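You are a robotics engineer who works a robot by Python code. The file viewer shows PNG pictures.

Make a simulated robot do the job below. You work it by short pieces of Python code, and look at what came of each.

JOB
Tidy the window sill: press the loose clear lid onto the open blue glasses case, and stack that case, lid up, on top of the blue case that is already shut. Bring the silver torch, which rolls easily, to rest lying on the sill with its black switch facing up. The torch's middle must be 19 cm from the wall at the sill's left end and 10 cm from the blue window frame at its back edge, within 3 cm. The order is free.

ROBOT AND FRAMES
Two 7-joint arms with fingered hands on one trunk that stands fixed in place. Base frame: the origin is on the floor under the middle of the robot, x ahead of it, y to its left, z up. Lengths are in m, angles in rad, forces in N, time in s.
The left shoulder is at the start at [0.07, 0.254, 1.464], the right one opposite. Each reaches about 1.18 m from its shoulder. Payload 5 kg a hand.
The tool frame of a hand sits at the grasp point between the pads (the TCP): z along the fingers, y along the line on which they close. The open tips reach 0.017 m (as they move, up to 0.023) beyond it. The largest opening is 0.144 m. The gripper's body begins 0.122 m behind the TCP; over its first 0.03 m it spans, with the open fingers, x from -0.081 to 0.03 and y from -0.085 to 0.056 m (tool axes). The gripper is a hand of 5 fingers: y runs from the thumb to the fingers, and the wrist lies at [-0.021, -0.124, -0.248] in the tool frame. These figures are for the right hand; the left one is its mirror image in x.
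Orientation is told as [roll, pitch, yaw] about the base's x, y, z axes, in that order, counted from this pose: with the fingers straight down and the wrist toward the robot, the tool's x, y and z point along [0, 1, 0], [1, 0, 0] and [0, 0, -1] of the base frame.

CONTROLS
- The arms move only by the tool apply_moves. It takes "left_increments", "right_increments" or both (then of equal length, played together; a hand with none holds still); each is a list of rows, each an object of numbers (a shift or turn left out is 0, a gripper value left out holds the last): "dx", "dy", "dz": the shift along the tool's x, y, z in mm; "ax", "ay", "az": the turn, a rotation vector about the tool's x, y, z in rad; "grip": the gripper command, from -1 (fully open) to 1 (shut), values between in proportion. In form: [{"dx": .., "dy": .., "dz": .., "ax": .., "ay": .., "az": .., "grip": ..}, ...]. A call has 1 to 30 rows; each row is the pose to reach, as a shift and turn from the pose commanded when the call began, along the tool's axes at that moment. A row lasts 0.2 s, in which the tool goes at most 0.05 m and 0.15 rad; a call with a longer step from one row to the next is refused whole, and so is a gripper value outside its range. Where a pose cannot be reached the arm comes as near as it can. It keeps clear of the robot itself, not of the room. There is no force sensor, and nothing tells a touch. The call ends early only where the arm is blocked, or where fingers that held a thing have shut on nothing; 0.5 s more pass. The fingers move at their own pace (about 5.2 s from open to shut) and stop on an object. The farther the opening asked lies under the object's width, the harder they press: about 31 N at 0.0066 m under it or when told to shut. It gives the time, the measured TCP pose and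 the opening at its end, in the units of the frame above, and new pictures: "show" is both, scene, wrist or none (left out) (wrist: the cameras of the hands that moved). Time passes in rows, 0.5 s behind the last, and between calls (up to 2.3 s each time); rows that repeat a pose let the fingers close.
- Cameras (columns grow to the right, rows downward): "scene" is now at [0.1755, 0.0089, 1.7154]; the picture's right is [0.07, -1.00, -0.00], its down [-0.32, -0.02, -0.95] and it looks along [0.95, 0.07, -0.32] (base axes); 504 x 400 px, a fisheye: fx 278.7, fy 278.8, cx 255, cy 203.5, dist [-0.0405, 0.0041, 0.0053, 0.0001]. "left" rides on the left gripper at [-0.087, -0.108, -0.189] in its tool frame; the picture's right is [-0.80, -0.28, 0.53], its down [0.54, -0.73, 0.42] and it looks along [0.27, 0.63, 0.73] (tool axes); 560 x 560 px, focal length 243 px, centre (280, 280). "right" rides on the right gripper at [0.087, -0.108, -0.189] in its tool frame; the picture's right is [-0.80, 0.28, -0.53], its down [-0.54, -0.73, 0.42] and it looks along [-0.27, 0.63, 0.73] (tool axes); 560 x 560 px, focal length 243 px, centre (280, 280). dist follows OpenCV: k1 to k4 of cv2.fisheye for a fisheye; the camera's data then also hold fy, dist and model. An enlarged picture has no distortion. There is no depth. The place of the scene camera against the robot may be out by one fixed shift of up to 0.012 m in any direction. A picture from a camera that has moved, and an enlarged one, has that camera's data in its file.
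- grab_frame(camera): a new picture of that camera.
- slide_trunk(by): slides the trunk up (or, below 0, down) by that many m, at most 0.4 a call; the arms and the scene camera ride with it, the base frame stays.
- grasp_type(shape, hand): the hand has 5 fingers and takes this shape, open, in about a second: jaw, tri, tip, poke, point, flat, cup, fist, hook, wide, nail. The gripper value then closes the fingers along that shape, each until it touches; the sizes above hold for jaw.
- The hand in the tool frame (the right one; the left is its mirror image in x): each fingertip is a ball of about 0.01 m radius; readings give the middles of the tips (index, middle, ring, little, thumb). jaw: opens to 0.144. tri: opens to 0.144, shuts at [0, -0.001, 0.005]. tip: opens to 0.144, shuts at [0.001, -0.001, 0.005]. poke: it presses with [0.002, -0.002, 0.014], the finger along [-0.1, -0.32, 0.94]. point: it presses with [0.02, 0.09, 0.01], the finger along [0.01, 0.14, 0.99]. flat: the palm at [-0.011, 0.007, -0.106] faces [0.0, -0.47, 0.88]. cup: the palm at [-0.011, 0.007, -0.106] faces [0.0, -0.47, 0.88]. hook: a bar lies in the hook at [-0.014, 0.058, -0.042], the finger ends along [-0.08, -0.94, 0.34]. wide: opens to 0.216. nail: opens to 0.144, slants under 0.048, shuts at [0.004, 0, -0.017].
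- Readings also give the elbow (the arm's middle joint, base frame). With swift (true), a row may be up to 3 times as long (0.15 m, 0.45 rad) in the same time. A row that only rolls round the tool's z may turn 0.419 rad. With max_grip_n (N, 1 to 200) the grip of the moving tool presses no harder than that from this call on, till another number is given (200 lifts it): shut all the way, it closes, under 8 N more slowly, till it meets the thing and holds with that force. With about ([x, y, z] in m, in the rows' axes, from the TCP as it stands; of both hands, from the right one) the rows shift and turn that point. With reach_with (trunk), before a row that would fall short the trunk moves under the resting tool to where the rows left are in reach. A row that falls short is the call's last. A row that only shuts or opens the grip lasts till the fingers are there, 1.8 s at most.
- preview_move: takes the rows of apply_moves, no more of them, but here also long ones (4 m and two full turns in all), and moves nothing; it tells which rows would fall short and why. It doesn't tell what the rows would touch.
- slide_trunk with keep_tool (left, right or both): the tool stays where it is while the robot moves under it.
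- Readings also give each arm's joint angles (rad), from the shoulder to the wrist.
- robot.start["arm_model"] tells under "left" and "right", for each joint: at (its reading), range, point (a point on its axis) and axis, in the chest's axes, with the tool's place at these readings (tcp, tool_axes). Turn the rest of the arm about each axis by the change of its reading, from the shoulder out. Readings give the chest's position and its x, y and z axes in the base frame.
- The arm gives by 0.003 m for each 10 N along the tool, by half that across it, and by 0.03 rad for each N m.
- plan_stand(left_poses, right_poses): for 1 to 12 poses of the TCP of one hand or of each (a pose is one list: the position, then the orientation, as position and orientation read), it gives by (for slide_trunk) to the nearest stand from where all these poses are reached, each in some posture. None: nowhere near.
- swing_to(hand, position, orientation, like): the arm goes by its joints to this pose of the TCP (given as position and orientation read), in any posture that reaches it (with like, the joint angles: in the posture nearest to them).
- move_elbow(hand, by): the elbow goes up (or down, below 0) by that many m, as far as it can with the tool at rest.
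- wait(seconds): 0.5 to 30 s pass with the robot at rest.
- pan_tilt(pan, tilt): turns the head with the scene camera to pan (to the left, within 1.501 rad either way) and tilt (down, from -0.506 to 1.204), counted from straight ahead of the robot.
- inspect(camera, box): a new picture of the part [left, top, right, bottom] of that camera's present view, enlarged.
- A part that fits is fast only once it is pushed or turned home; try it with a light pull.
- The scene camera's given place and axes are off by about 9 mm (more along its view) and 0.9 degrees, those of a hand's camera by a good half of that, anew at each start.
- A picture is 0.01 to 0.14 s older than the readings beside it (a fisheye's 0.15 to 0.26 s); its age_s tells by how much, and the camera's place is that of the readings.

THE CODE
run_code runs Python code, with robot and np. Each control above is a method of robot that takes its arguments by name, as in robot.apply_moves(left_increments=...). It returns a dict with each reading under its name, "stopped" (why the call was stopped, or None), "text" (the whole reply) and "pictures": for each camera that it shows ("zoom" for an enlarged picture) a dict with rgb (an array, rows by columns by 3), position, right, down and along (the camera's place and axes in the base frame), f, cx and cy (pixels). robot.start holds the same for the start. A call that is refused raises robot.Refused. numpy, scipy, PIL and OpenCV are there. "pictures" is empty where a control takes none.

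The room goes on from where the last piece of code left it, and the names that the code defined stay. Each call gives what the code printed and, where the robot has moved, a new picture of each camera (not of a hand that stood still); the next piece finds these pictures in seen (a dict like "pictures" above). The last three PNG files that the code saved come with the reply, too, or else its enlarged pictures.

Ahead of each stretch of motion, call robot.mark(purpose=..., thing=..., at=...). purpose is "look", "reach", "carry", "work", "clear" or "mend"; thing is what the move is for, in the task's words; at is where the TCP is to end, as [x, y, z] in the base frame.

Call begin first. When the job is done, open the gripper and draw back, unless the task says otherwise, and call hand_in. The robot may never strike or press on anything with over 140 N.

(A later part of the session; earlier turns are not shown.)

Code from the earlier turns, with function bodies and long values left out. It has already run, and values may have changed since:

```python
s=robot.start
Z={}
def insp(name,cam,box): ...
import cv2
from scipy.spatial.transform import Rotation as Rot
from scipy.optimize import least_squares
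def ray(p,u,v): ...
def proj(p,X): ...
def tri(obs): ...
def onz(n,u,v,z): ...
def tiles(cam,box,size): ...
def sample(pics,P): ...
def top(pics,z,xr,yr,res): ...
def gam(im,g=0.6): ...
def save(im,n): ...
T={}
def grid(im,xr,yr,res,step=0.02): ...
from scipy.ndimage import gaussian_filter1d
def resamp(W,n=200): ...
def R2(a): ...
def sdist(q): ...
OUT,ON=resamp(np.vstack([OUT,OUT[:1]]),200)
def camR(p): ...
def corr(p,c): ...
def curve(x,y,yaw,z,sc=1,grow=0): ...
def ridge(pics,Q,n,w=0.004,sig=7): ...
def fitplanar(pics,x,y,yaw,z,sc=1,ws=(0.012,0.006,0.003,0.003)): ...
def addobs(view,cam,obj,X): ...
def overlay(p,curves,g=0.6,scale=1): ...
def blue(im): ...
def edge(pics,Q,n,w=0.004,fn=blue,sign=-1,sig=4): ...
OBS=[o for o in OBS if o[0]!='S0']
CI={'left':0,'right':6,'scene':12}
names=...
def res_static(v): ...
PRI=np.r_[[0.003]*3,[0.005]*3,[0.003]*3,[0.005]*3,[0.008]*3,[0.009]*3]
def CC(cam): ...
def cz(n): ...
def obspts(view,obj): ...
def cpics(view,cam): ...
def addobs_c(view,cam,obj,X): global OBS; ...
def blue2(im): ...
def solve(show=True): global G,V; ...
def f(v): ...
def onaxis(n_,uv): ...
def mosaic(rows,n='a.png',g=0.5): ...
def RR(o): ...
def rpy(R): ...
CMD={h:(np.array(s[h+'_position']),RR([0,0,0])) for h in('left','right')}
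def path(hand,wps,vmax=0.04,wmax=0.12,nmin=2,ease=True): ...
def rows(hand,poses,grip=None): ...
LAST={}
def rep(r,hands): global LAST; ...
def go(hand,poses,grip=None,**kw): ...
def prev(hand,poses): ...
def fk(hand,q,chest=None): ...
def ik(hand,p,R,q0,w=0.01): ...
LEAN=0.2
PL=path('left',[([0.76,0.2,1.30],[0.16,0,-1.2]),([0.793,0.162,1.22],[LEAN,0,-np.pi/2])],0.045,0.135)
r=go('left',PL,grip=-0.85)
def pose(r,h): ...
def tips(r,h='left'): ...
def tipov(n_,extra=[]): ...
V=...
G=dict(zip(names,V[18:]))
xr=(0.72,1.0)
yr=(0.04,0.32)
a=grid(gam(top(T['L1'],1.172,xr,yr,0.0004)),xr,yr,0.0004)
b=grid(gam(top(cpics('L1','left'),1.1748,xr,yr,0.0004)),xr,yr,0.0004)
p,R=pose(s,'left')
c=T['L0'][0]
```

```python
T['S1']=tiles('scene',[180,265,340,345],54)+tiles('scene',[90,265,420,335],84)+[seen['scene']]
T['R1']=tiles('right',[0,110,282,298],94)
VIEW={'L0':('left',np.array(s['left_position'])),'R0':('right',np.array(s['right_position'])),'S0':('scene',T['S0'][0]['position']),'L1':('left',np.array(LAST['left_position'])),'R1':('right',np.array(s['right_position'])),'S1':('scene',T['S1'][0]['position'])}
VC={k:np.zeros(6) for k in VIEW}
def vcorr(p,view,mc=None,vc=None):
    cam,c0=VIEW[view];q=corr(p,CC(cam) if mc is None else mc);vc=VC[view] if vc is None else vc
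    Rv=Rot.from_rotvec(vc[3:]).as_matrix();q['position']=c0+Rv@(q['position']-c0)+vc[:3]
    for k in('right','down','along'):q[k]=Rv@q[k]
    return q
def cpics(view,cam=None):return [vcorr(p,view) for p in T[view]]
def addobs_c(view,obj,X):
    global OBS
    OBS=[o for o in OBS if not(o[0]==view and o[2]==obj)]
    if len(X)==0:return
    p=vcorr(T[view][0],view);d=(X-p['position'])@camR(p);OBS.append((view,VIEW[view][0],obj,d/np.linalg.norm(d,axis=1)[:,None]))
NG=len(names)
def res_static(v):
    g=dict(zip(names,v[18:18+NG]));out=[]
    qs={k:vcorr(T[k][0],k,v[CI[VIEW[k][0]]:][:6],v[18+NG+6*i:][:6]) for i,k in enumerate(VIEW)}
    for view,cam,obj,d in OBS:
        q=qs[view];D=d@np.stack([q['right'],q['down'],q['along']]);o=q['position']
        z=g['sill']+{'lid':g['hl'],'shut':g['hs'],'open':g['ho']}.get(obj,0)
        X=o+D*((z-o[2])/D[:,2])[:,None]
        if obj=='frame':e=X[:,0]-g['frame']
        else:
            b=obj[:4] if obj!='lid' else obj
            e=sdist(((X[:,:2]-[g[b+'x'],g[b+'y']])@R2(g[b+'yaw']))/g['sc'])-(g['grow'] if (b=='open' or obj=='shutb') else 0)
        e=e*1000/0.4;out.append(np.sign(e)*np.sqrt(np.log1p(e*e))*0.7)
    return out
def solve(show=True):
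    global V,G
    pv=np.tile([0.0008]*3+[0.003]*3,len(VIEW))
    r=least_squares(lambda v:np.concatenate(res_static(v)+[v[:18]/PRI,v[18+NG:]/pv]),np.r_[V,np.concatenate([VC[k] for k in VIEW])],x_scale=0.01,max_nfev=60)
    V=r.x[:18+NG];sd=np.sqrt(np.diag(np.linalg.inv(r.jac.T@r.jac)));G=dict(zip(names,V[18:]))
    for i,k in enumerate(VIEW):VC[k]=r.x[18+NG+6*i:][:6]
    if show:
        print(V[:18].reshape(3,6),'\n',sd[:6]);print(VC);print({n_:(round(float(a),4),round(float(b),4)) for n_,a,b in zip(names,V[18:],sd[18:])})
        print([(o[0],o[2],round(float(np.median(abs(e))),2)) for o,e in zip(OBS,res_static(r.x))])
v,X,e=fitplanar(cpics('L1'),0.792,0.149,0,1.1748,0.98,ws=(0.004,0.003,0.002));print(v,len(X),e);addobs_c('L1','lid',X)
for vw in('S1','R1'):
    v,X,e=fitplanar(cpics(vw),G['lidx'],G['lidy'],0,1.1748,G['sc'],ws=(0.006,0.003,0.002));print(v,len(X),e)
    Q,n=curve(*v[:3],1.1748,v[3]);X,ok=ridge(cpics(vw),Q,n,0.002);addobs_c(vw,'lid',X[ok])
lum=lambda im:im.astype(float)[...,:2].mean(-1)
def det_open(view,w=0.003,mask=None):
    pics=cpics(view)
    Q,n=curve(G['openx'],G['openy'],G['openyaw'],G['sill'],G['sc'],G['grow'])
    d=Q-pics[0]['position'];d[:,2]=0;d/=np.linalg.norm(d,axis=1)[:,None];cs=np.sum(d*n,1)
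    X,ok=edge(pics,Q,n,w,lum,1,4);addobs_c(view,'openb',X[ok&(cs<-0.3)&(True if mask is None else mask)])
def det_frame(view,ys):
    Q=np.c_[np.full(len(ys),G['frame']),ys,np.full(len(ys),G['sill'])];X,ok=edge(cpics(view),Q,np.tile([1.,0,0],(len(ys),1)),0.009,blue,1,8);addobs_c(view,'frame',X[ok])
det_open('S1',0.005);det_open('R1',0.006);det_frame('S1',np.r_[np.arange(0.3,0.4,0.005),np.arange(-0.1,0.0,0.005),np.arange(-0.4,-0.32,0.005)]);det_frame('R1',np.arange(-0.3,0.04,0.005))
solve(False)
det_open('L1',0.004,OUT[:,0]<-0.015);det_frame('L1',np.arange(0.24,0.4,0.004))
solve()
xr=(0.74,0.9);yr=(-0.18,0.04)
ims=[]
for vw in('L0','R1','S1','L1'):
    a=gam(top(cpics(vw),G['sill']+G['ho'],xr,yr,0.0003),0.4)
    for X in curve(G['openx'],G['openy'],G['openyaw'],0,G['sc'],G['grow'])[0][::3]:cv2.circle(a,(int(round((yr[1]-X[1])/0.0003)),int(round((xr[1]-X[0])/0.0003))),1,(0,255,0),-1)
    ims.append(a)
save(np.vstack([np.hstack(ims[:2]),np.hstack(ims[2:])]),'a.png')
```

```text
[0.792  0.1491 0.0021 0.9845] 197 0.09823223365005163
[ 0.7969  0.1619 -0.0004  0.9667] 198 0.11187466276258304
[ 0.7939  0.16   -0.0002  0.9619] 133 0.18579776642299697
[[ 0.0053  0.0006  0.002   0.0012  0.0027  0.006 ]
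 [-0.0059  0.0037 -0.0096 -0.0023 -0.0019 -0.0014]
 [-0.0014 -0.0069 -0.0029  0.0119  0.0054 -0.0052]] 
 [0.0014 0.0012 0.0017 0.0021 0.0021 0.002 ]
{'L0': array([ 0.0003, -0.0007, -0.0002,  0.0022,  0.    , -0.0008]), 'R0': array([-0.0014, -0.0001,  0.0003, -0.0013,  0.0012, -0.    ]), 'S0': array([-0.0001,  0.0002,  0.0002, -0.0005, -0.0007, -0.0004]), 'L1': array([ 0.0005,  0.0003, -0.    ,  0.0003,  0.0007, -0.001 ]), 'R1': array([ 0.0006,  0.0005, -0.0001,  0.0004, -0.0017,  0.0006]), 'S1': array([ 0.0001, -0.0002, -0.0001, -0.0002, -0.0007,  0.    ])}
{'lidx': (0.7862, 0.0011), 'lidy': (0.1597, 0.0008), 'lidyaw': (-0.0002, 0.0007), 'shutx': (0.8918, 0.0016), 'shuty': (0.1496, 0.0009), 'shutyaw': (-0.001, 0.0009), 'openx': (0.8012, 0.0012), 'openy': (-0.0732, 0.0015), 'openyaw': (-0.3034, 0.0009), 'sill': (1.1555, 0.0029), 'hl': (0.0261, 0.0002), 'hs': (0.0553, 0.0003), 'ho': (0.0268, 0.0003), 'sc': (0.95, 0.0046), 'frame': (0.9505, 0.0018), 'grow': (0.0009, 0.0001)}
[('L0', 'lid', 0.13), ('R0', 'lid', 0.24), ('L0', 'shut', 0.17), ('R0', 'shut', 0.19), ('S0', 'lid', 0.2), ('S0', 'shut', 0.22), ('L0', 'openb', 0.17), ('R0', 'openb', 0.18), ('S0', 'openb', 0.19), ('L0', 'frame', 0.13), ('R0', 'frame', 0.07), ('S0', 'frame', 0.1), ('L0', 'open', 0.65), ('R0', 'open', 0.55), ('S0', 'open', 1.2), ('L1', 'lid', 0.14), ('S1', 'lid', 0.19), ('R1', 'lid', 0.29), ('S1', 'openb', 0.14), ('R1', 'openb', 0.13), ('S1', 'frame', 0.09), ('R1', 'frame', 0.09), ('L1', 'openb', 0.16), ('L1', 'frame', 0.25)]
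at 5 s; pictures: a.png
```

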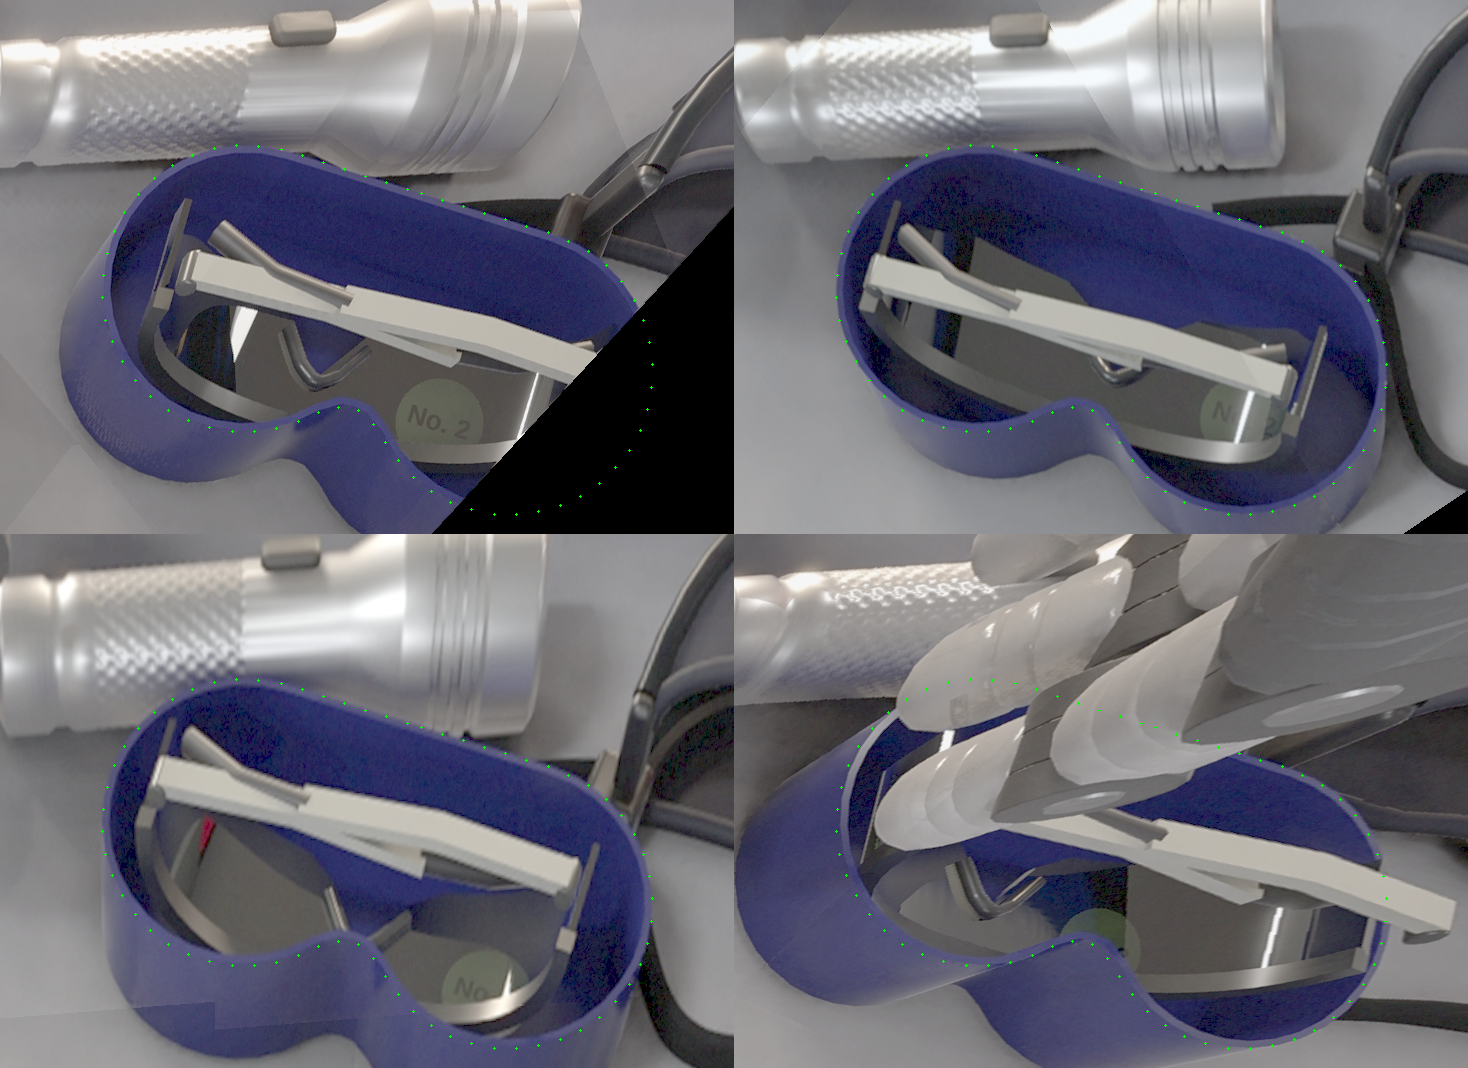

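```python
names.append('growb');V=np.r_[V,0.0009];NG=len(names);V[18+names.index('grow')]=-0.001;V[18+names.index('ho')]=0.0283;G=dict(zip(names,V[18:]))
TIE=[]
def res_static(v):
    g=dict(zip(names,v[18:18+NG]));out=[]
    cs={k:(v[CI[VIEW[k][0]]:][:6],v[18+NG+6*i:][:6]) for i,k in enumerate(VIEW)}
    qs={k:vcorr(T[k][0],k,*cs[k]) for k in VIEW}
    for view,cam,obj,d in OBS:
        q=qs[view];D=d@np.stack([q['right'],q['down'],q['along']]);o=q['position']
        z=g['sill']+{'lid':g['hl'],'shut':g['hs'],'open':g['ho']}.get(obj,0)
        X=o+D*((z-o[2])/D[:,2])[:,None]
        if obj=='frame':e=X[:,0]-g['frame']
        else:
            b=obj[:4] if obj!='lid' else obj
            e=sdist(((X[:,:2]-[g[b+'x'],g[b+'y']])@R2(g[b+'yaw']))/g['sc'])-{'open':g['grow'],'openb':g['growb'],'shutb':g['growb']}.get(obj,0)
        e=e*1000/0.4;out.append(np.sign(e)*np.sqrt(np.log1p(e*e))*0.7)
    for ob in TIE:
        rs=[]
        for vw,n_,u,w in ob:
            q=dict(Z[n_]);q.update({k:qs[vw][k] for k in('position','right','down','along')});o,d=ray(q,u,w);rs.append((o,np.eye(3)-np.outer(d,d)))
        X=np.linalg.solve(sum(M for o,M in rs),sum(M@o for o,M in rs));out.append(np.concatenate([M@(X-o) for o,M in rs])/0.0005)
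    return out
def det_rim(view,w=0.002,mask=None):
    Q,n=curve(G['openx'],G['openy'],G['openyaw'],G['sill']+G['ho'],G['sc'],G['grow'])
    ts=np.arange(-w-0.002,w+0.00201,0.0001);im=sample(cpics(view),Q[:,None]+ts[None,:,None]*n[:,None]).astype(float)
    pr=gaussian_filter1d(blue2(im),0.7,axis=0);r=gaussian_filter1d(pr,7,axis=1,order=2,mode='nearest')[:,20:-20];i=r.argmin(1)+20
    ok=(im.max(-1)>0).all(1)&(pr[np.arange(200),i]>10)
    addobs_c(view,'open',(Q+ts[i][:,None]*n)[ok&(True if mask is None else mask)])
for vw in VIEW:det_rim(vw)
TIE=[[('S1','s9',229,247),('L1','l8',194,315),('R1','r8',289,428)],[('S1','s9',272,304),('L1','l8',285,386),('R1','r8',344,488)],[('S1','s10',260,242),('L1','l9',247,62)]]
solve()
CV={'l':'L1','s':'S1','r':'R1'}
def cz(n,view=None):return vcorr(Z[n],view or CV[n[0]])
save(np.vstack([np.hstack([tipov(k) for k in ks]) for ks in (('s8','s9','s10'),('r8','l8','l9'))]),'a.png')
for ob in TIE:print(tri([(cz(n_),u,w) for _,n_,u,w in ob]))
```

```text
[[ 0.005   0.0006  0.0017  0.0016  0.0019  0.0064]
 [-0.0065  0.0042 -0.0097 -0.0005 -0.0009 -0.0007]
 [-0.0008 -0.0068 -0.003   0.013   0.0047 -0.0051]] 
 [0.0014 0.001  0.0014 0.002  0.0015 0.002 ]
{'L0': array([ 0.0003, -0.0007, -0.0002,  0.001 , -0.0005, -0.0012]), 'R0': array([-0.0014, -0.0001,  0.0004, -0.0013,  0.0009, -0.0001]), 'S0': array([-0.0001,  0.0002,  0.    , -0.0004, -0.0009, -0.0004]), 'L1': array([ 0.0005,  0.0003,  0.    ,  0.0005, -0.0008, -0.0007]), 'R1': array([ 0.0007,  0.0005, -0.0003,  0.0005, -0.0024,  0.0007]), 'S1': array([ 0.0001, -0.0001,  0.    , -0.0002, -0.0006,  0.    ])}
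{'lidx': (0.7864, 0.0009), 'lidy': (0.1597, 0.0008), 'lidyaw': (-0.0001, 0.0007), 'shutx': (0.8919, 0.0013), 'shuty': (0.1496, 0.0008), 'shutyaw': (-0.0013, 0.0009), 'openx': (0.8011, 0.001), 'openy': (-0.0729, 0.0014), 'openyaw': (-0.3038, 0.0006), 'sill': (1.1564, 0.0021), 'hl': (0.026, 0.0002), 'hs': (0.0553, 0.0003), 'ho': (0.0276, 0.0002), 'sc': (0.9504, 0.0041), 'frame': (0.9508, 0.0015), 'grow': (-0.0006, 0.0), 'growb': (0.0005, 0.0001)}
[('L0', 'lid', 0.12), ('R0', 'lid', 0.22), ('L0', 'shut', 0.2), ('R0', 'shut', 0.19), ('S0', 'lid', 0.19), ('S0', 'shut', 0.24), ('L0', 'openb', 0.14), ('R0', 'openb', 0.16), ('S0', 'openb', 0.2), ('L0', 'frame', 0.16), ('R0', 'frame', 0.08), ('S0', 'frame', 0.09), ('L1', 'lid', 0.15), ('S1', 'lid', 0.19), ('R1', 'lid', 0.3), ('S1', 'openb', 0.15), ('R1', 'openb', 0.15), ('S1', 'frame', 0.12), ('R1', 'frame', 0.11), ('L1', 'openb', 0.16), ('L1', 'frame', 0.22), ('L0', 'open', 0.14), ('R0', 'open', 0.15), ('S0', 'open', 0.15), ('L1', 'open', 0.23), ('R1', 'open', 0.15), ('S1', 'open', 0.13)]
(array([0.7573, 0.0703, 1.2858]), [0.3, 0.5, 0.5])
(array([0.7672, 0.055 , 1.2544]), [0.4, 0.1, 0.4])
(array([0.7775, 0.2478, 1.2528]), [0.4, 0.4])
at 5 s; pictures: a.png
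```

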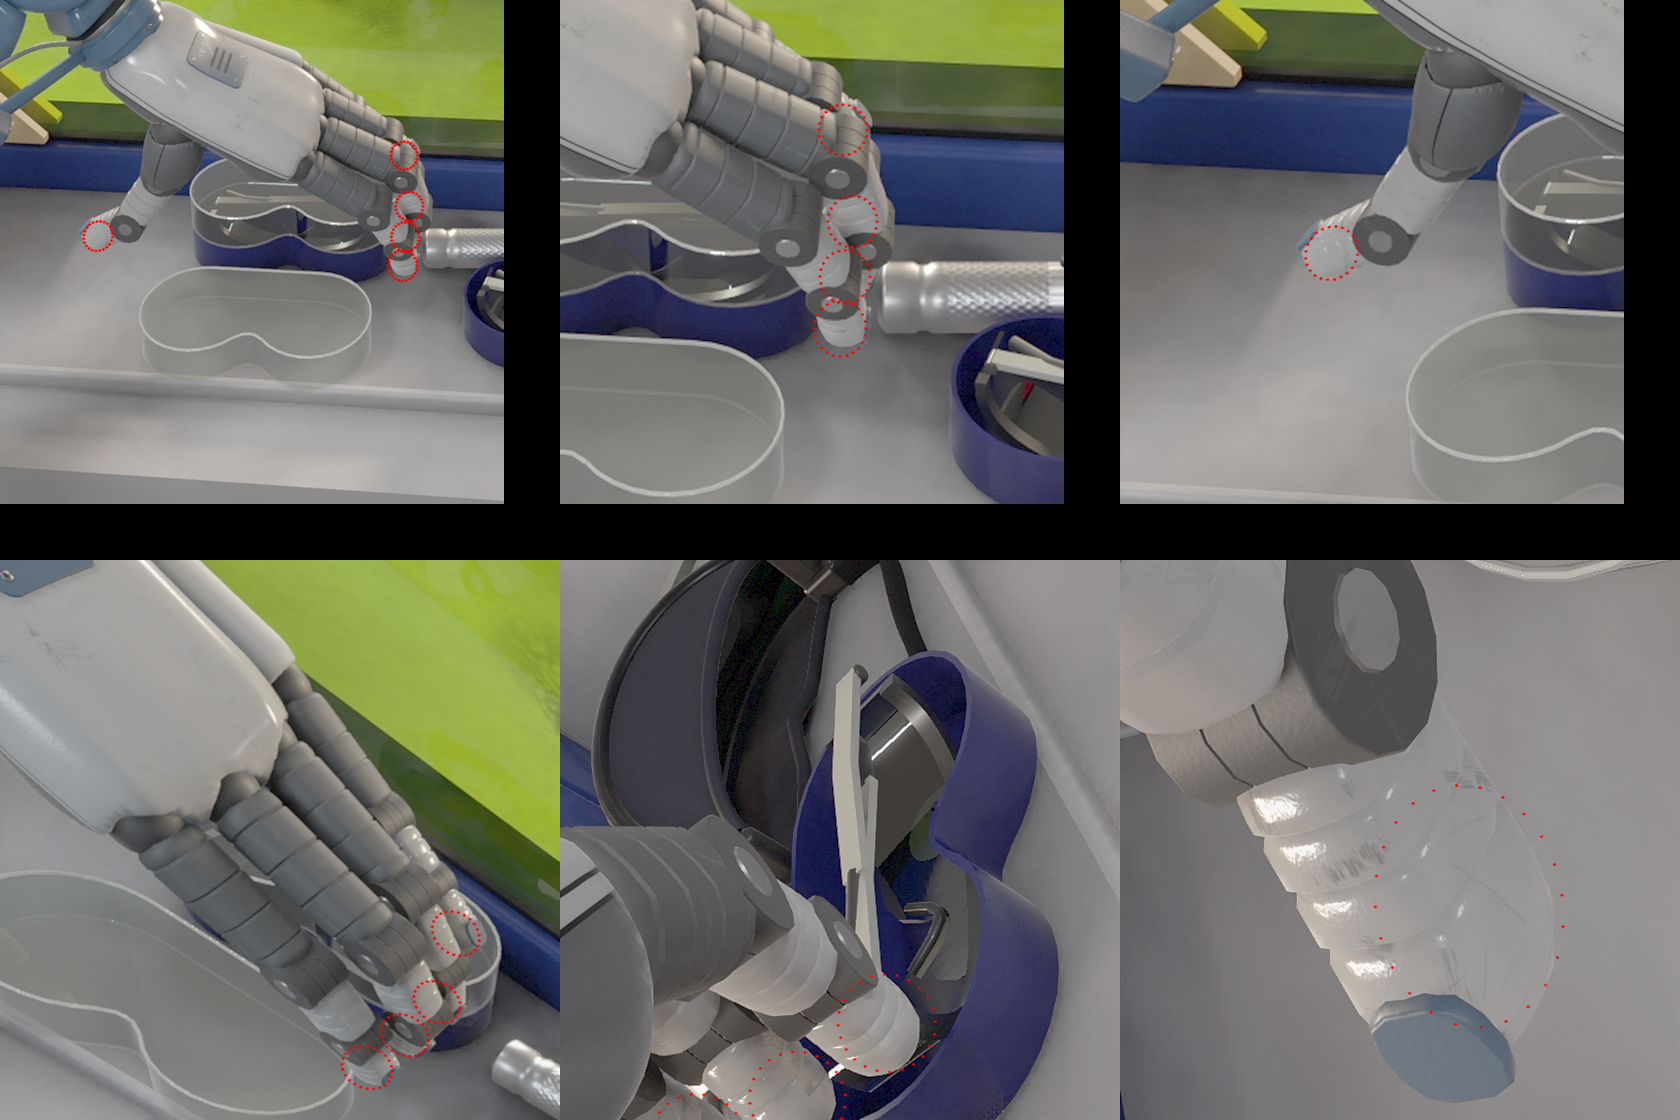

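```python
X,e=tri([(vcorr(s['pictures']['left'],'L0'),300,408),(cz('s3','S0'),235,175)]);p,R=pose(s,'left');print('thumb pin jaw',R.T@(X-p),e)
p,R=pose(LAST,'left')
for ob in TIE:print(R.T@(tri([(cz(n_),u,w) for _,n_,u,w in ob])[0]-p))
def front(pics,x,yr,zr,res):
    ys=np.arange(yr[1],yr[0],-res);zs=np.arange(zr[1],zr[0],-res)
    P=np.stack([np.full((len(zs),len(ys)),x),np.repeat(ys[None],len(zs),0),np.repeat(zs[:,None],len(ys),1)],-1)
    return grid(gam(sample(pics,P)),zr,yr,res)
def toolview(pics,p,R,x=0,res=0.0004):
    ys=np.arange(-0.15,0.15,res);zs=np.arange(-0.13,0.05,res)
    P=np.stack([np.full((len(zs),len(ys)),x),np.repeat(ys[None],len(zs),0),np.repeat(zs[:,None],len(ys),1)],-1)@R.T+p
    return grid(gam(sample(pics,P)),(-0.05,0.13),(-0.15,0.15),res)
a=toolview([vcorr(s['pictures']['left'],'L0')],*pose(s,'left'));b=toolview(cpics('L1')+[cz('l9')],*pose(LAST,'left'))
save(np.vstack([a,b]),'a.png')
```

```text
thumb pin jaw [-0.0128 -0.0732 -0.0263] [0.2, 0.2]
[-0.0209  0.092  -0.0715]
[-0.0171  0.1073 -0.0388]
[-0.0081 -0.0855 -0.0347]
at 5 s; pictures: a.png
```

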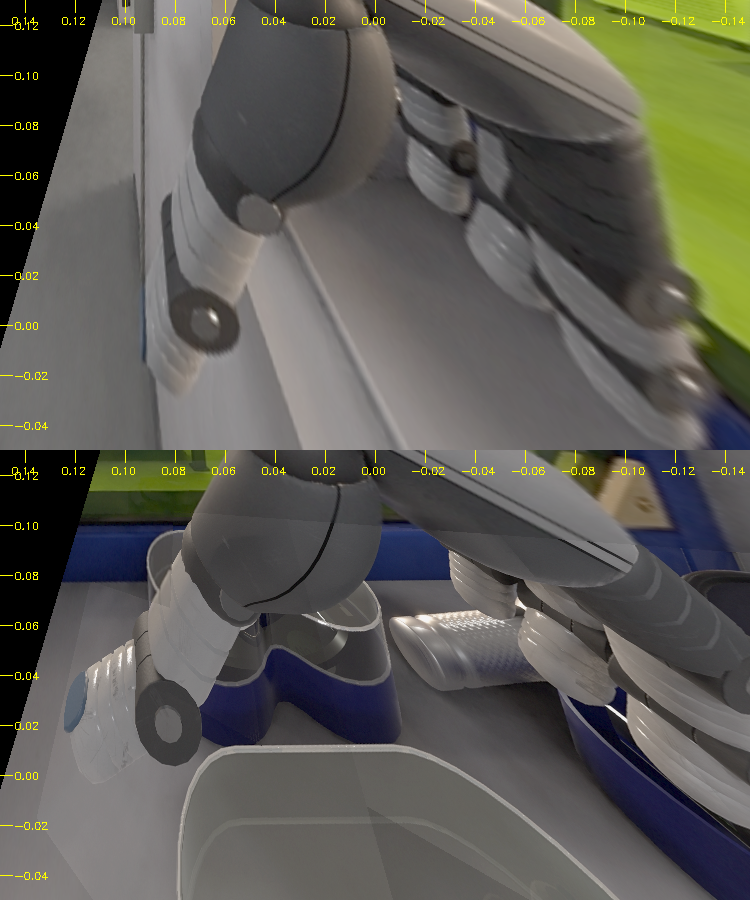

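```python
robot.mark(purpose='reach',thing='loose clear lid',at=[0.7875,0.1592,1.165])
P=path('left',[([0.788,0.1595,1.195],[LEAN,0,-np.pi/2]),([0.7875,0.1592,1.165],[LEAN,0,-np.pi/2])],0.02)
r=go('left',P,grip=-0.70)
def look(n,sb,rb,lb,name='a.png',extra=[]):
    ks=[]
    for cam,bs in(('scene',sb),('right',rb),('left',lb)):
        for i,b in enumerate(bs):
            k=f'{cam[0]}{n}_{i}';Z[k]=robot.inspect(camera=cam,box=b)['pictures']['zoom'];ks.append(k)
    ims=[tipov(k,extra) for k in ks]
    while len(ims)%3:ims.append(np.zeros_like(ims[0]))
    save(np.vstack([np.hstack(ims[i:i+3]) for i in range(0,len(ims),3)]),name)
print(tips(r))
look(20,[[165,255,270,360],[170,290,215,335],[225,290,270,335]],[[0,120,130,250]],[[200,190,320,310],[240,380,360,500]])
```

```text
t 6.3 stopped None chest [0.0075, -0.0006, 1.4635]
left cmd [0.7875 0.1592 1.165 ] [ 0.2     0.     -1.5708] meas [0.7866, 0.1582, 1.166] [0.195, 0.005, -1.574] open 0.1829 
 tips [[-0.0073, 0.0962, -0.0068], [0.0159, 0.0998, -0.0074], [0.0393, 0.1029, -0.0135], [0.0599, 0.0997, -0.0417], [0.0002, -0.1002, -0.0069]] 
 q [0.962, 0.602, -0.716, 1.583, 1.429, -1.449, -0.934] elbow [0.4128, 0.5015, 1.257]
[[0.7778 0.062  1.1708]
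 [0.8004 0.0583 1.1758]
 [0.8222 0.0551 1.1863]
 [0.837  0.0581 1.218 ]
 [0.7858 0.2584 1.1733]]
at 6 s; pictures: scene, left, a.png
```

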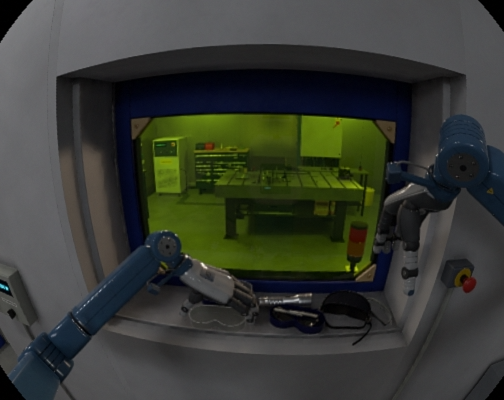

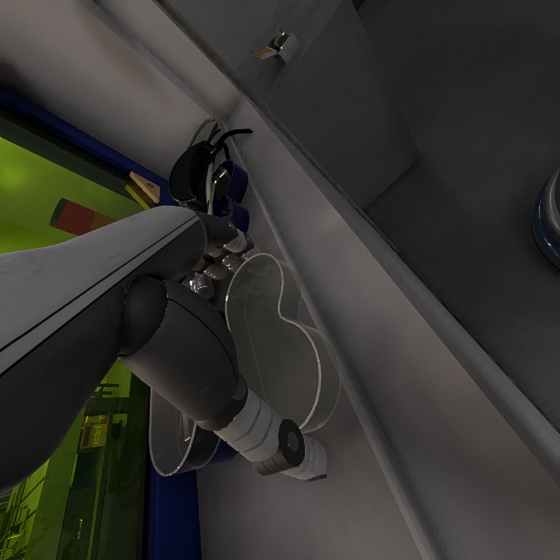

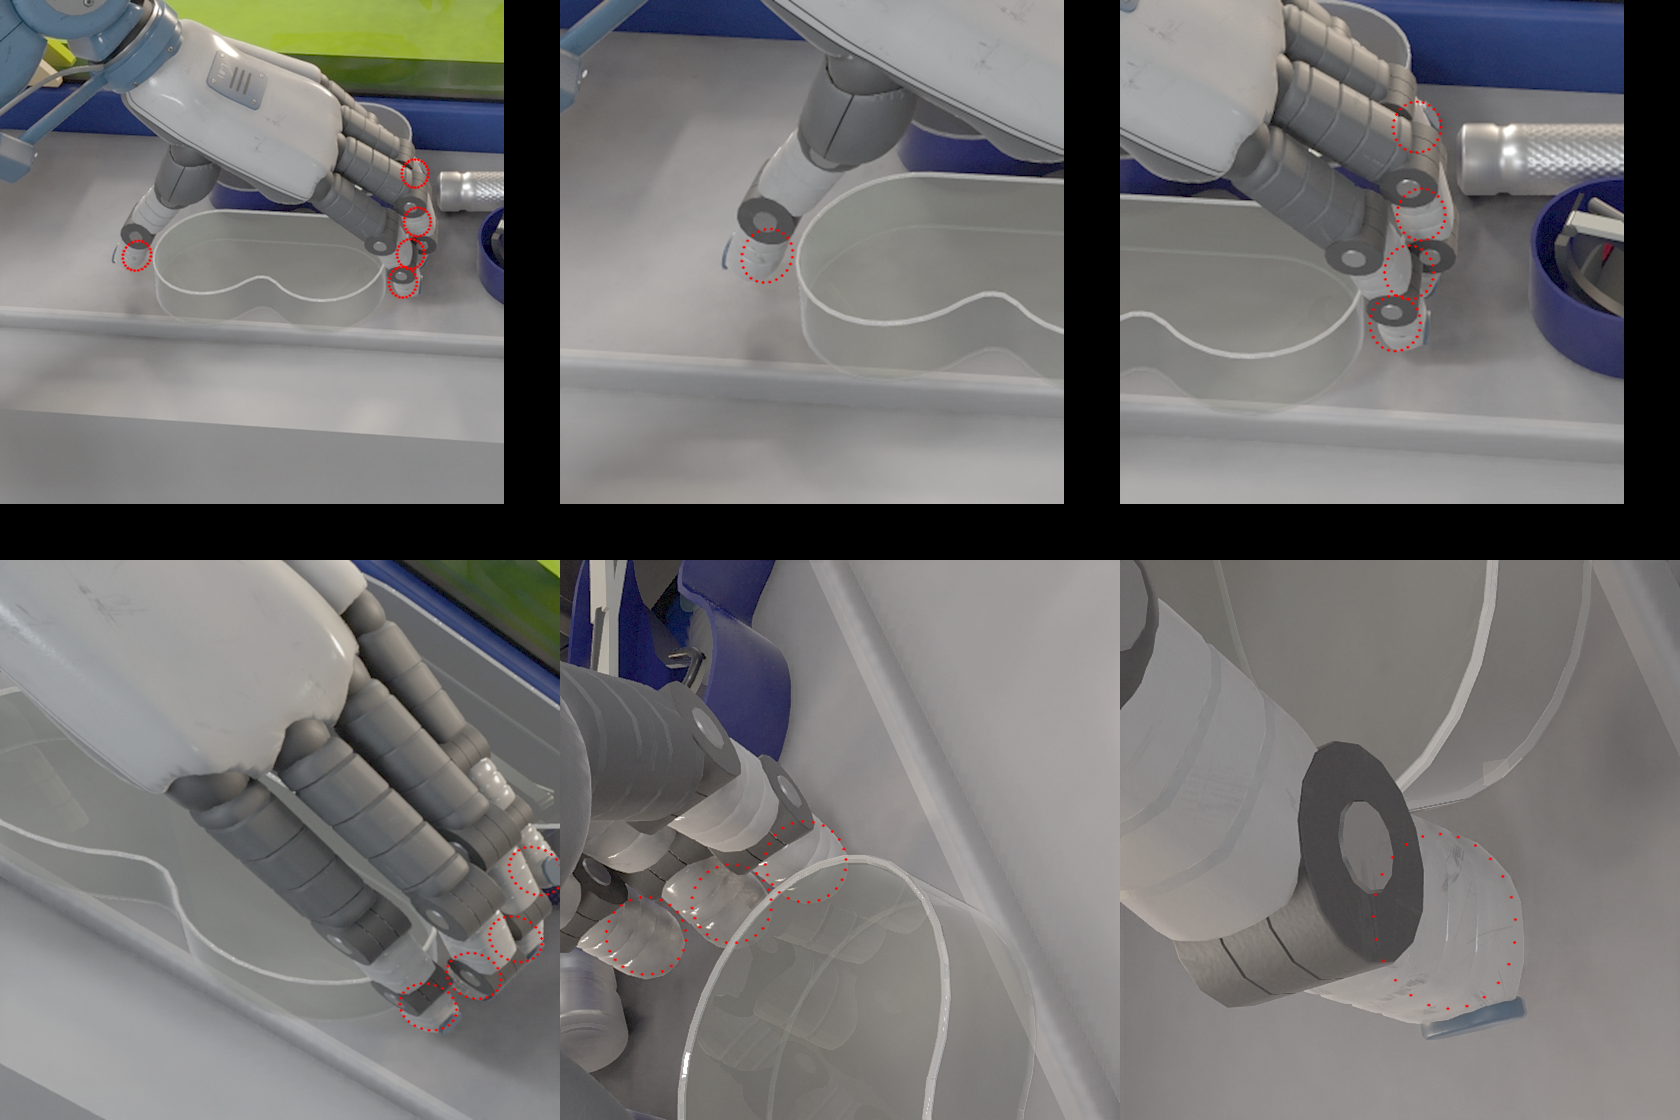

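```python
def newview(name,cam,box,size,extra=True):
    T[name]=tiles(cam,box,size)+([robot.grab_frame(camera=cam)['pictures'][cam]] if extra else [])
    VIEW[name]=(cam,T[name][0]['position'] if cam=='scene' else np.array(LAST[cam+'_position']));VC[name]=np.zeros(6);CV[cam[0]]=name
newview('L2','left',[180,160,368,442],94)
v,X,e=fitplanar(cpics('L2'),G['lidx'],G['lidy'],0,G['sill']+G['hl'],G['sc'],ws=(0.004,0.003,0.002));print(v,len(X),e);addobs_c('L2','lid',X[X[:,1]<0.21]);det_frame('L2',np.arange(0.24,0.33,0.004));solve()
r=go('left',[CMD['left']],grip=1,max_grip_n=22)
print(tips(r))
look(21,[[165,255,270,360],[170,290,215,335],[225,290,270,335]],[[0,120,130,250]],[[200,190,320,310],[240,380,360,500]])
```

```text
[ 0.7861  0.1596 -0.0007  0.9505] 137 0.23877956412548007
[[ 0.005   0.0006  0.0017  0.0011  0.0021  0.0068]
 [-0.0066  0.0042 -0.0097 -0.0006 -0.0011 -0.0007]
 [-0.0009 -0.0068 -0.0029  0.0129  0.0045 -0.0051]] 
 [0.0014 0.0011 0.0016 0.0018 0.0018 0.0017]
{'L0': array([ 0.0003, -0.0007, -0.0002,  0.0008, -0.001 , -0.0011]), 'R0': array([-0.0014, -0.0001,  0.0004, -0.0014,  0.001 , -0.0001]), 'S0': array([-0.0001,  0.0002,  0.    , -0.0004, -0.0009, -0.0004]), 'L1': array([ 0.0003,  0.0004,  0.    , -0.0001, -0.0005, -0.0007]), 'R1': array([ 0.0007,  0.0005, -0.0003,  0.0005, -0.0024,  0.0007]), 'S1': array([ 0.0001, -0.0001,  0.    , -0.0002, -0.0006, -0.0001]), 'L2': array([ 0.0002, -0.    , -0.    ,  0.0014, -0.0006, -0.0001])}
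{'lidx': (0.7863, 0.001), 'lidy': (0.1598, 0.0008), 'lidyaw': (-0.0001, 0.0007), 'shutx': (0.8918, 0.0013), 'shuty': (0.1497, 0.0008), 'shutyaw': (-0.0013, 0.0009), 'openx': (0.8009, 0.001), 'openy': (-0.0728, 0.0013), 'openyaw': (-0.3037, 0.0006), 'sill': (1.1564, 0.0026), 'hl': (0.026, 0.0002), 'hs': (0.0553, 0.0003), 'ho': (0.0276, 0.0002), 'sc': (0.9502, 0.0037), 'frame': (0.9506, 0.0015), 'grow': (-0.0006, 0.0), 'growb': (0.0005, 0.0001)}
[('L0', 'lid', 0.12), ('R0', 'lid', 0.23), ('L0', 'shut', 0.2), ('R0', 'shut', 0.2), ('S0', 'lid', 0.19), ('S0', 'shut', 0.24), ('L0', 'openb', 0.14), ('R0', 'openb', 0.16), ('S0', 'openb', 0.2), ('L0', 'frame', 0.16), ('R0', 'frame', 0.08), ('S0', 'frame', 0.09), ('L1', 'lid', 0.15), ('S1', 'lid', 0.19), ('R1', 'lid', 0.3), ('S1', 'openb', 0.15), ('R1', 'openb', 0.15), ('S1', 'frame', 0.12), ('R1', 'frame', 0.11), ('L1', 'openb', 0.16), ('L1', 'frame', 0.21), ('L0', 'open', 0.14), ('R0', 'open', 0.15), ('S0', 'open', 0.15), ('L1', 'open', 0.23), ('R1', 'open', 0.15), ('S1', 'open', 0.13), ('L2', 'lid', 0.28), ('L2', 'frame', 0.09)]
t 8.0 stopped None chest [0.0071, -0.0006, 1.4635]
left cmd [0.7875 0.1592 1.165 ] [ 0.2     0.     -1.5708] meas [0.7859, 0.1603, 1.1673] [0.198, 0.01, -1.572] open 0.1625 
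 tips [[-0.009, 0.0942, -0.0026], [0.0166, 0.0917, 0.0012], [0.0394, 0.0862, -0.0006], [0.0597, 0.0789, -0.0266], [-0.0014, -0.0891, -0.0008]] 
 q [0.965, 0.602, -0.719, 1.581, 1.426, -1.454, -0.932] elbow [0.4119, 0.5, 1.262]
[[0.7765 0.0661 1.1671]
 [0.8023 0.0686 1.1685]
 [0.8243 0.074  1.1748]
 [0.8391 0.081  1.2043]
 [0.7845 0.2494 1.1687]]
at 8 s; pictures: scene, left, a.png
```

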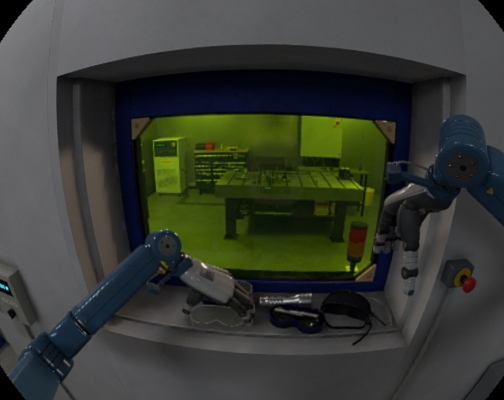

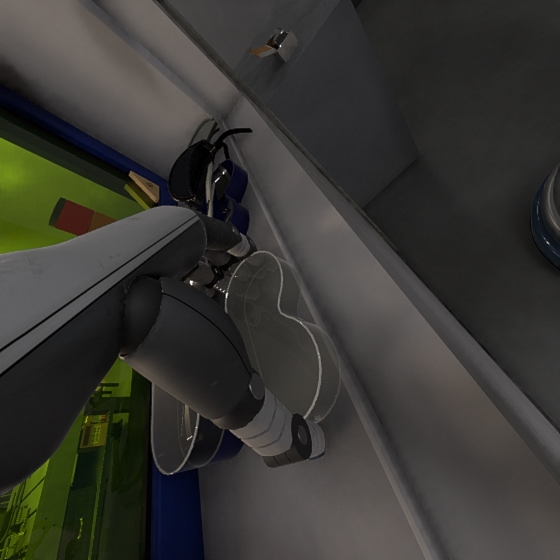

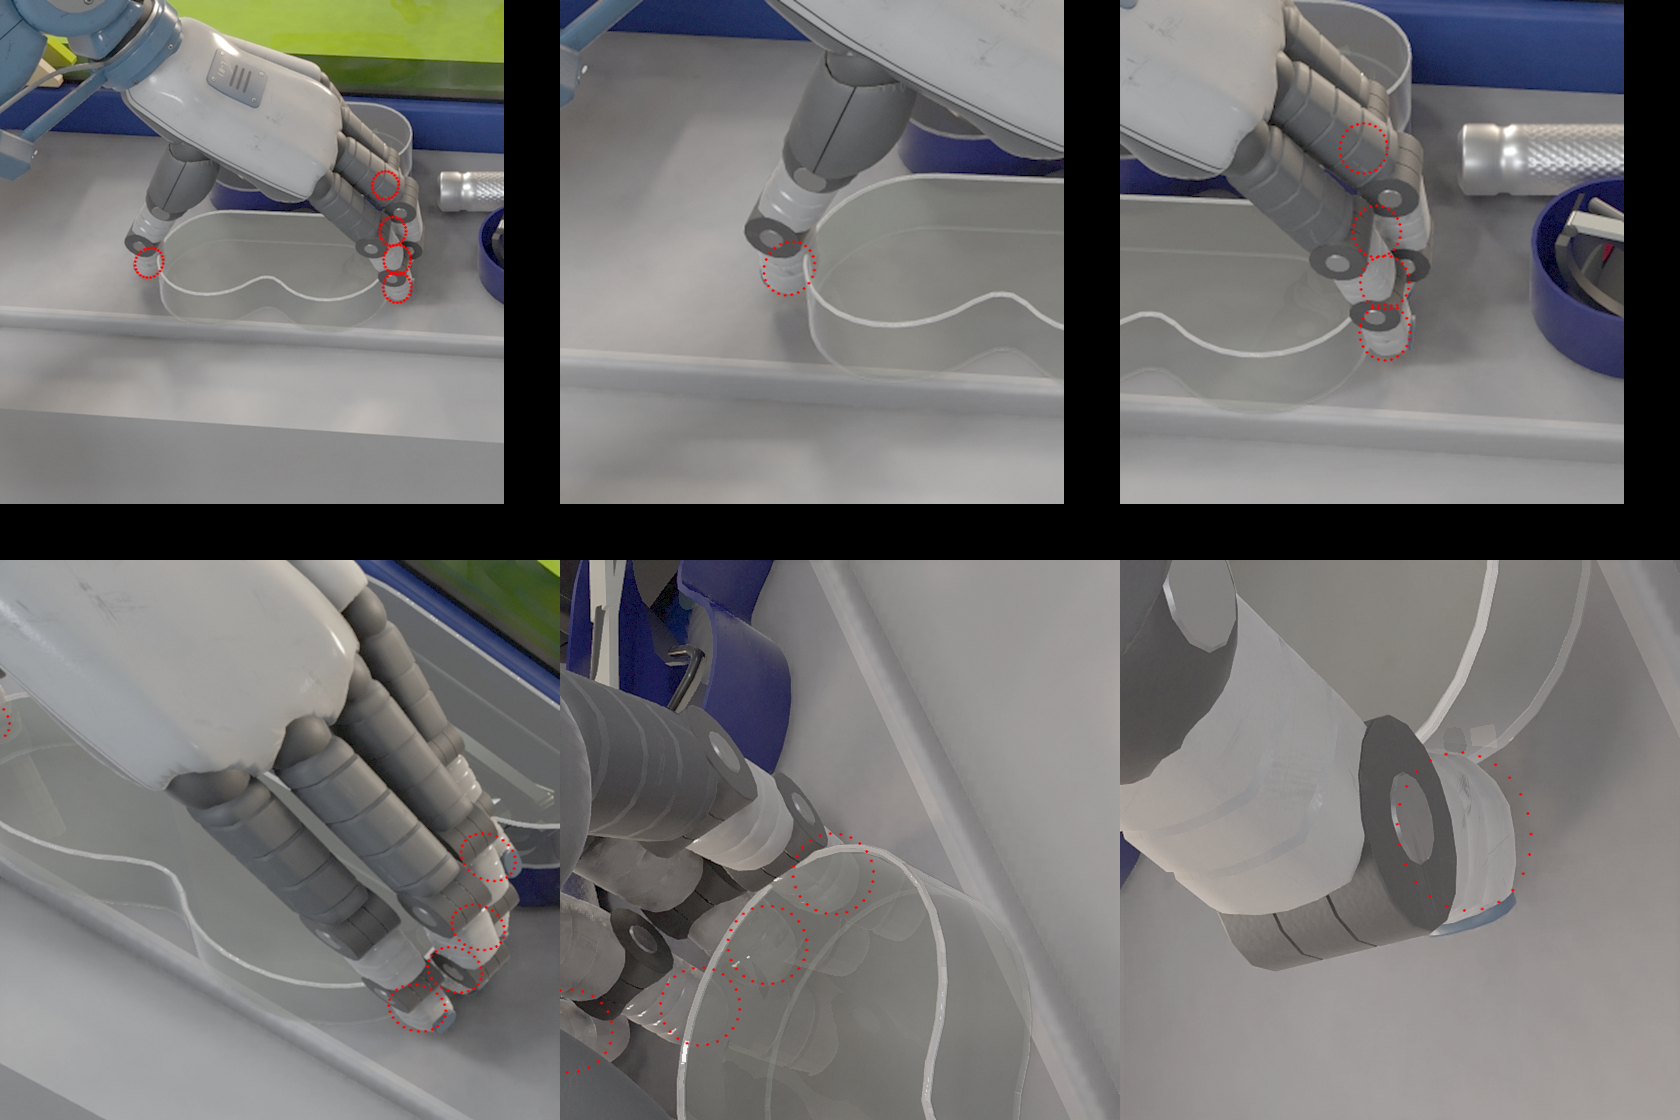

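```python
YO=-np.pi/2+G['openyaw']
off=R2(G['openyaw'])@np.array([0.7875-0.786,0.1592-0.158])
tgt=np.array([G['openx']+off[0],G['openy']+off[1],1.193])
robot.mark(purpose='carry',thing='loose clear lid',at=tgt.tolist())
P=path('left',[([0.786,0.158,1.20],[LEAN,0,-np.pi/2]),([0.787,0.11,1.238],[LEAN,0,-np.pi/2-0.05]),([tgt[0]-0.002,tgt[1]+0.03,1.236],[LEAN,0,YO+0.03]),([tgt[0],tgt[1],1.224],[LEAN,0,YO])],0.032)
r=go('left',P)
newview('L3','left',[215,225,385,480],85);newview('S2','scene',[255,270,345,360],45);newview('R2','right',[110,180,250,320],70)
look(22,[[245,255,350,360]],[[100,160,260,320]],[[180,210,440,470]])
```

```text
t 11.4 stopped None chest [0.0102, -0.0017, 1.4627]
left cmd [ 0.8027 -0.0721  1.224 ] [ 0.2     0.     -1.8745] meas [0.8018, -0.0711, 1.2249] [0.196, -0.002, -1.873] open 0.1619 
 tips [[-0.0093, 0.0938, -0.0027], [0.0162, 0.09, 0.0023], [0.0394, 0.0862, -0.0006], [0.0597, 0.0789, -0.0266], [-0.0011, -0.0897, -0.002]] 
 q [1.183, 0.211, -0.85, 1.299, 1.445, -1.518, -1.038] elbow [0.5082, 0.323, 1.3085]
at 11 s; pictures: scene, left, a.png
```

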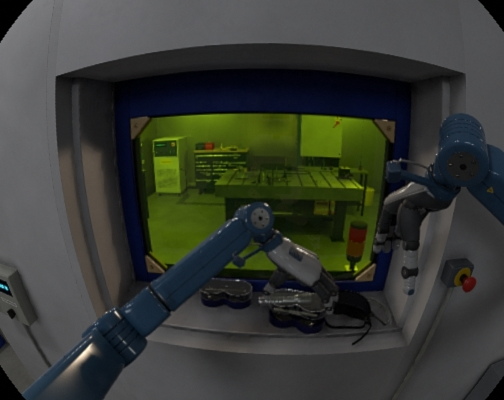

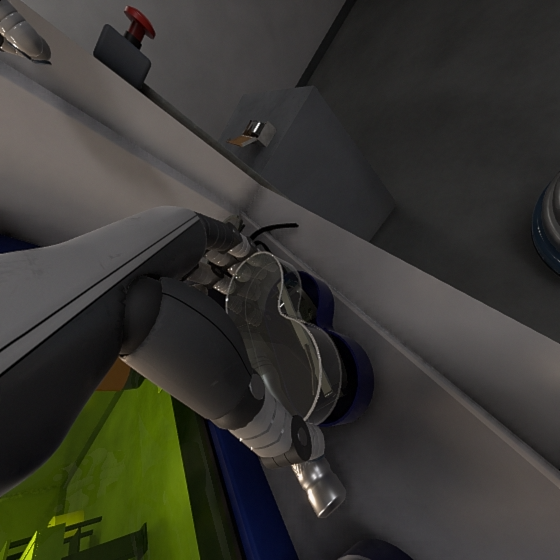

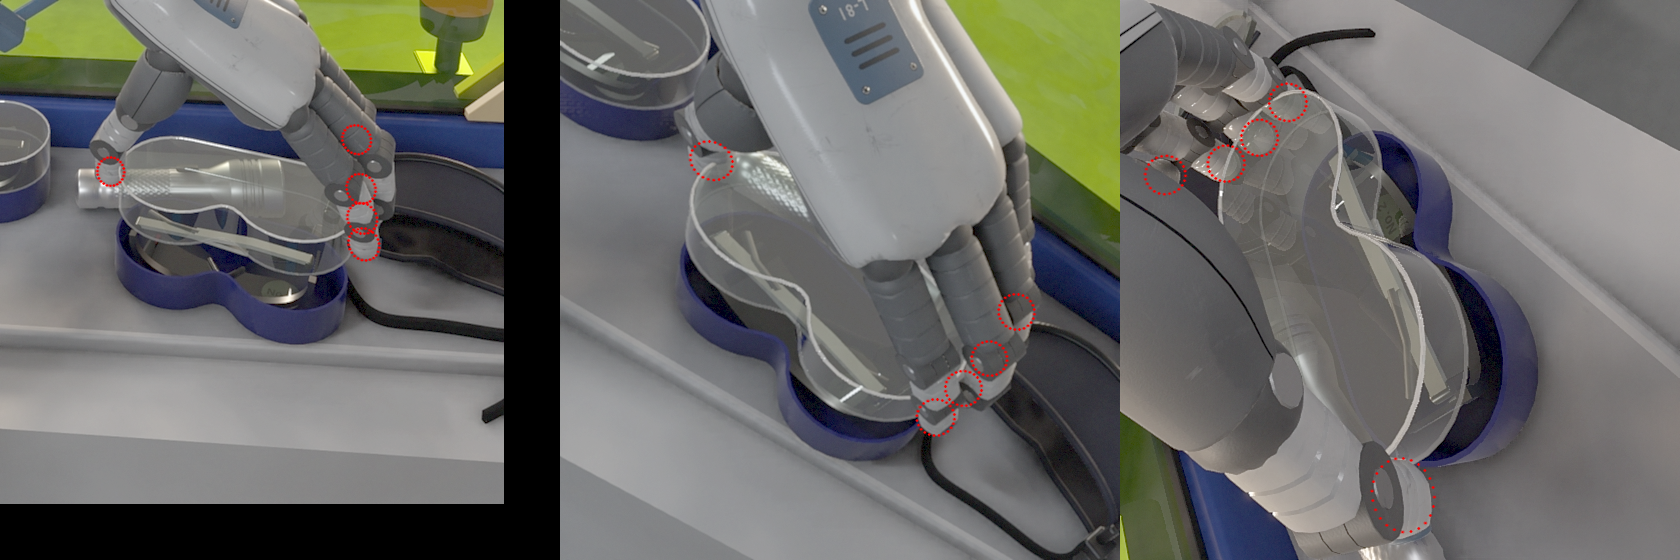

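```python
def solve_view(view):
    global OBS,TIE
    keep,kt=OBS,TIE;OBS=[o for o in OBS if o[0]==view];TIE=[]
    i=list(VIEW).index(view);base=np.r_[V,np.concatenate([VC[k] for k in VIEW])]
    def f(c):
        v=base.copy();v[18+NG+6*i:18+NG+6*i+6]=c;return np.concatenate(res_static(v)+[c/np.array([0.001]*3+[0.003]*3)])
    try:
        r=least_squares(f,VC[view],x_scale=0.01);VC[view]=r.x
    finally: OBS,TIE=keep,kt
    return r.x,np.median(abs(r.fun))
for vw in('L3','S2','R2'):
    for w in(0.004,0.002):
        det_open(vw,w,OUT[:,0]<-0.005);det_rim(vw,w,OUT[:,0]<-0.012);o=solve_view(vw)
    print(vw,o)
def lidcurve(v,h=0):
    R=Rot.from_euler('xyz',v[3:6]).as_matrix()
    return np.c_[OUT*G['sc'],np.full(200,-h)]@R.T+v[:3],np.c_[ON,np.zeros(200)]@R.T
def fitlid(views,v0,ws=(0.005,0.003,0.002,0.0015),hb=0.026):
    v=np.r_[v0[:6],hb];PC={vw:cpics(vw) for vw in views}
    for it,w in enumerate(ws):
        ob=[]
        for vw in views:
            for b in((0,1) if it>1 else (0,)):
                Q,n=lidcurve(v,b*v[6]);X,ok=ridge(PC[vw],Q,n,w,6)
                if b:ok&=OUT[:,0]<-0.015
                o=PC[vw][0]['position'];ob.append((o,X[ok]-o,b))
        def parts(v):
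            R=Rot.from_euler('xyz',v[3:6]).as_matrix();out=[]
            for o,D,b in ob:
                ol=R.T@(o-v[:3]);Dl=D@R;X=ol+Dl*((-b*v[6]-ol[2])/Dl[:,2])[:,None];out.append(sdist(X[:,:2]/G['sc'])*1000)
            return out
        v=least_squares(lambda v:np.concatenate(parts(v)+[[(v[6]-hb)*300]]),v,loss='cauchy',f_scale=max(0.25,w*120),x_scale=0.01).x
    print('lid',v,[(int((abs(e)<0.4).sum()),len(e)) for e in parts(v)]);return v
LV=fitlid(['L3','S2','R2'],np.array([G['openx'],G['openy'],1.2405,0,0,G['openyaw']]))
print('case',G['openx'],G['openy'],G['openyaw'])
cv=[(lidcurve(LV)[0][::3],(0,255,0)),(lidcurve(LV,LV[6])[0][::3],(255,255,0))]+[(curve(G['openx'],G['openy'],G['openyaw'],G['sill']+h,G['sc'],0)[0][::3],(0,255,255)) for h in(0,G['ho'])]
look(23,[[260,270,335,345]],[[120,190,230,300]],[[200,240,400,440]],extra=cv)
```

```text
L3 (array([-0.0003, -0.0004, -0.0006, -0.0003, -0.0007, -0.0004]), np.float64(0.10807444255646156))
S2 (array([ 0.0003, -0.0001, -0.0002, -0.0003, -0.0007, -0.0004]), np.float64(0.07160982824380627))
R2 (array([ 0.0003,  0.0001, -0.0003, -0.0008, -0.001 , -0.0017]), np.float64(0.12167808235970717))
lid [ 0.8011 -0.0736  1.2404 -0.0097  0.0077 -0.2913  0.0265] [(126, 200), (77, 87), (146, 200), (80, 89), (108, 200), (75, 89)]
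case 0.8009428434759057 -0.07275061534304304 -0.30374595240974733
at 11 s; pictures: a.png
```

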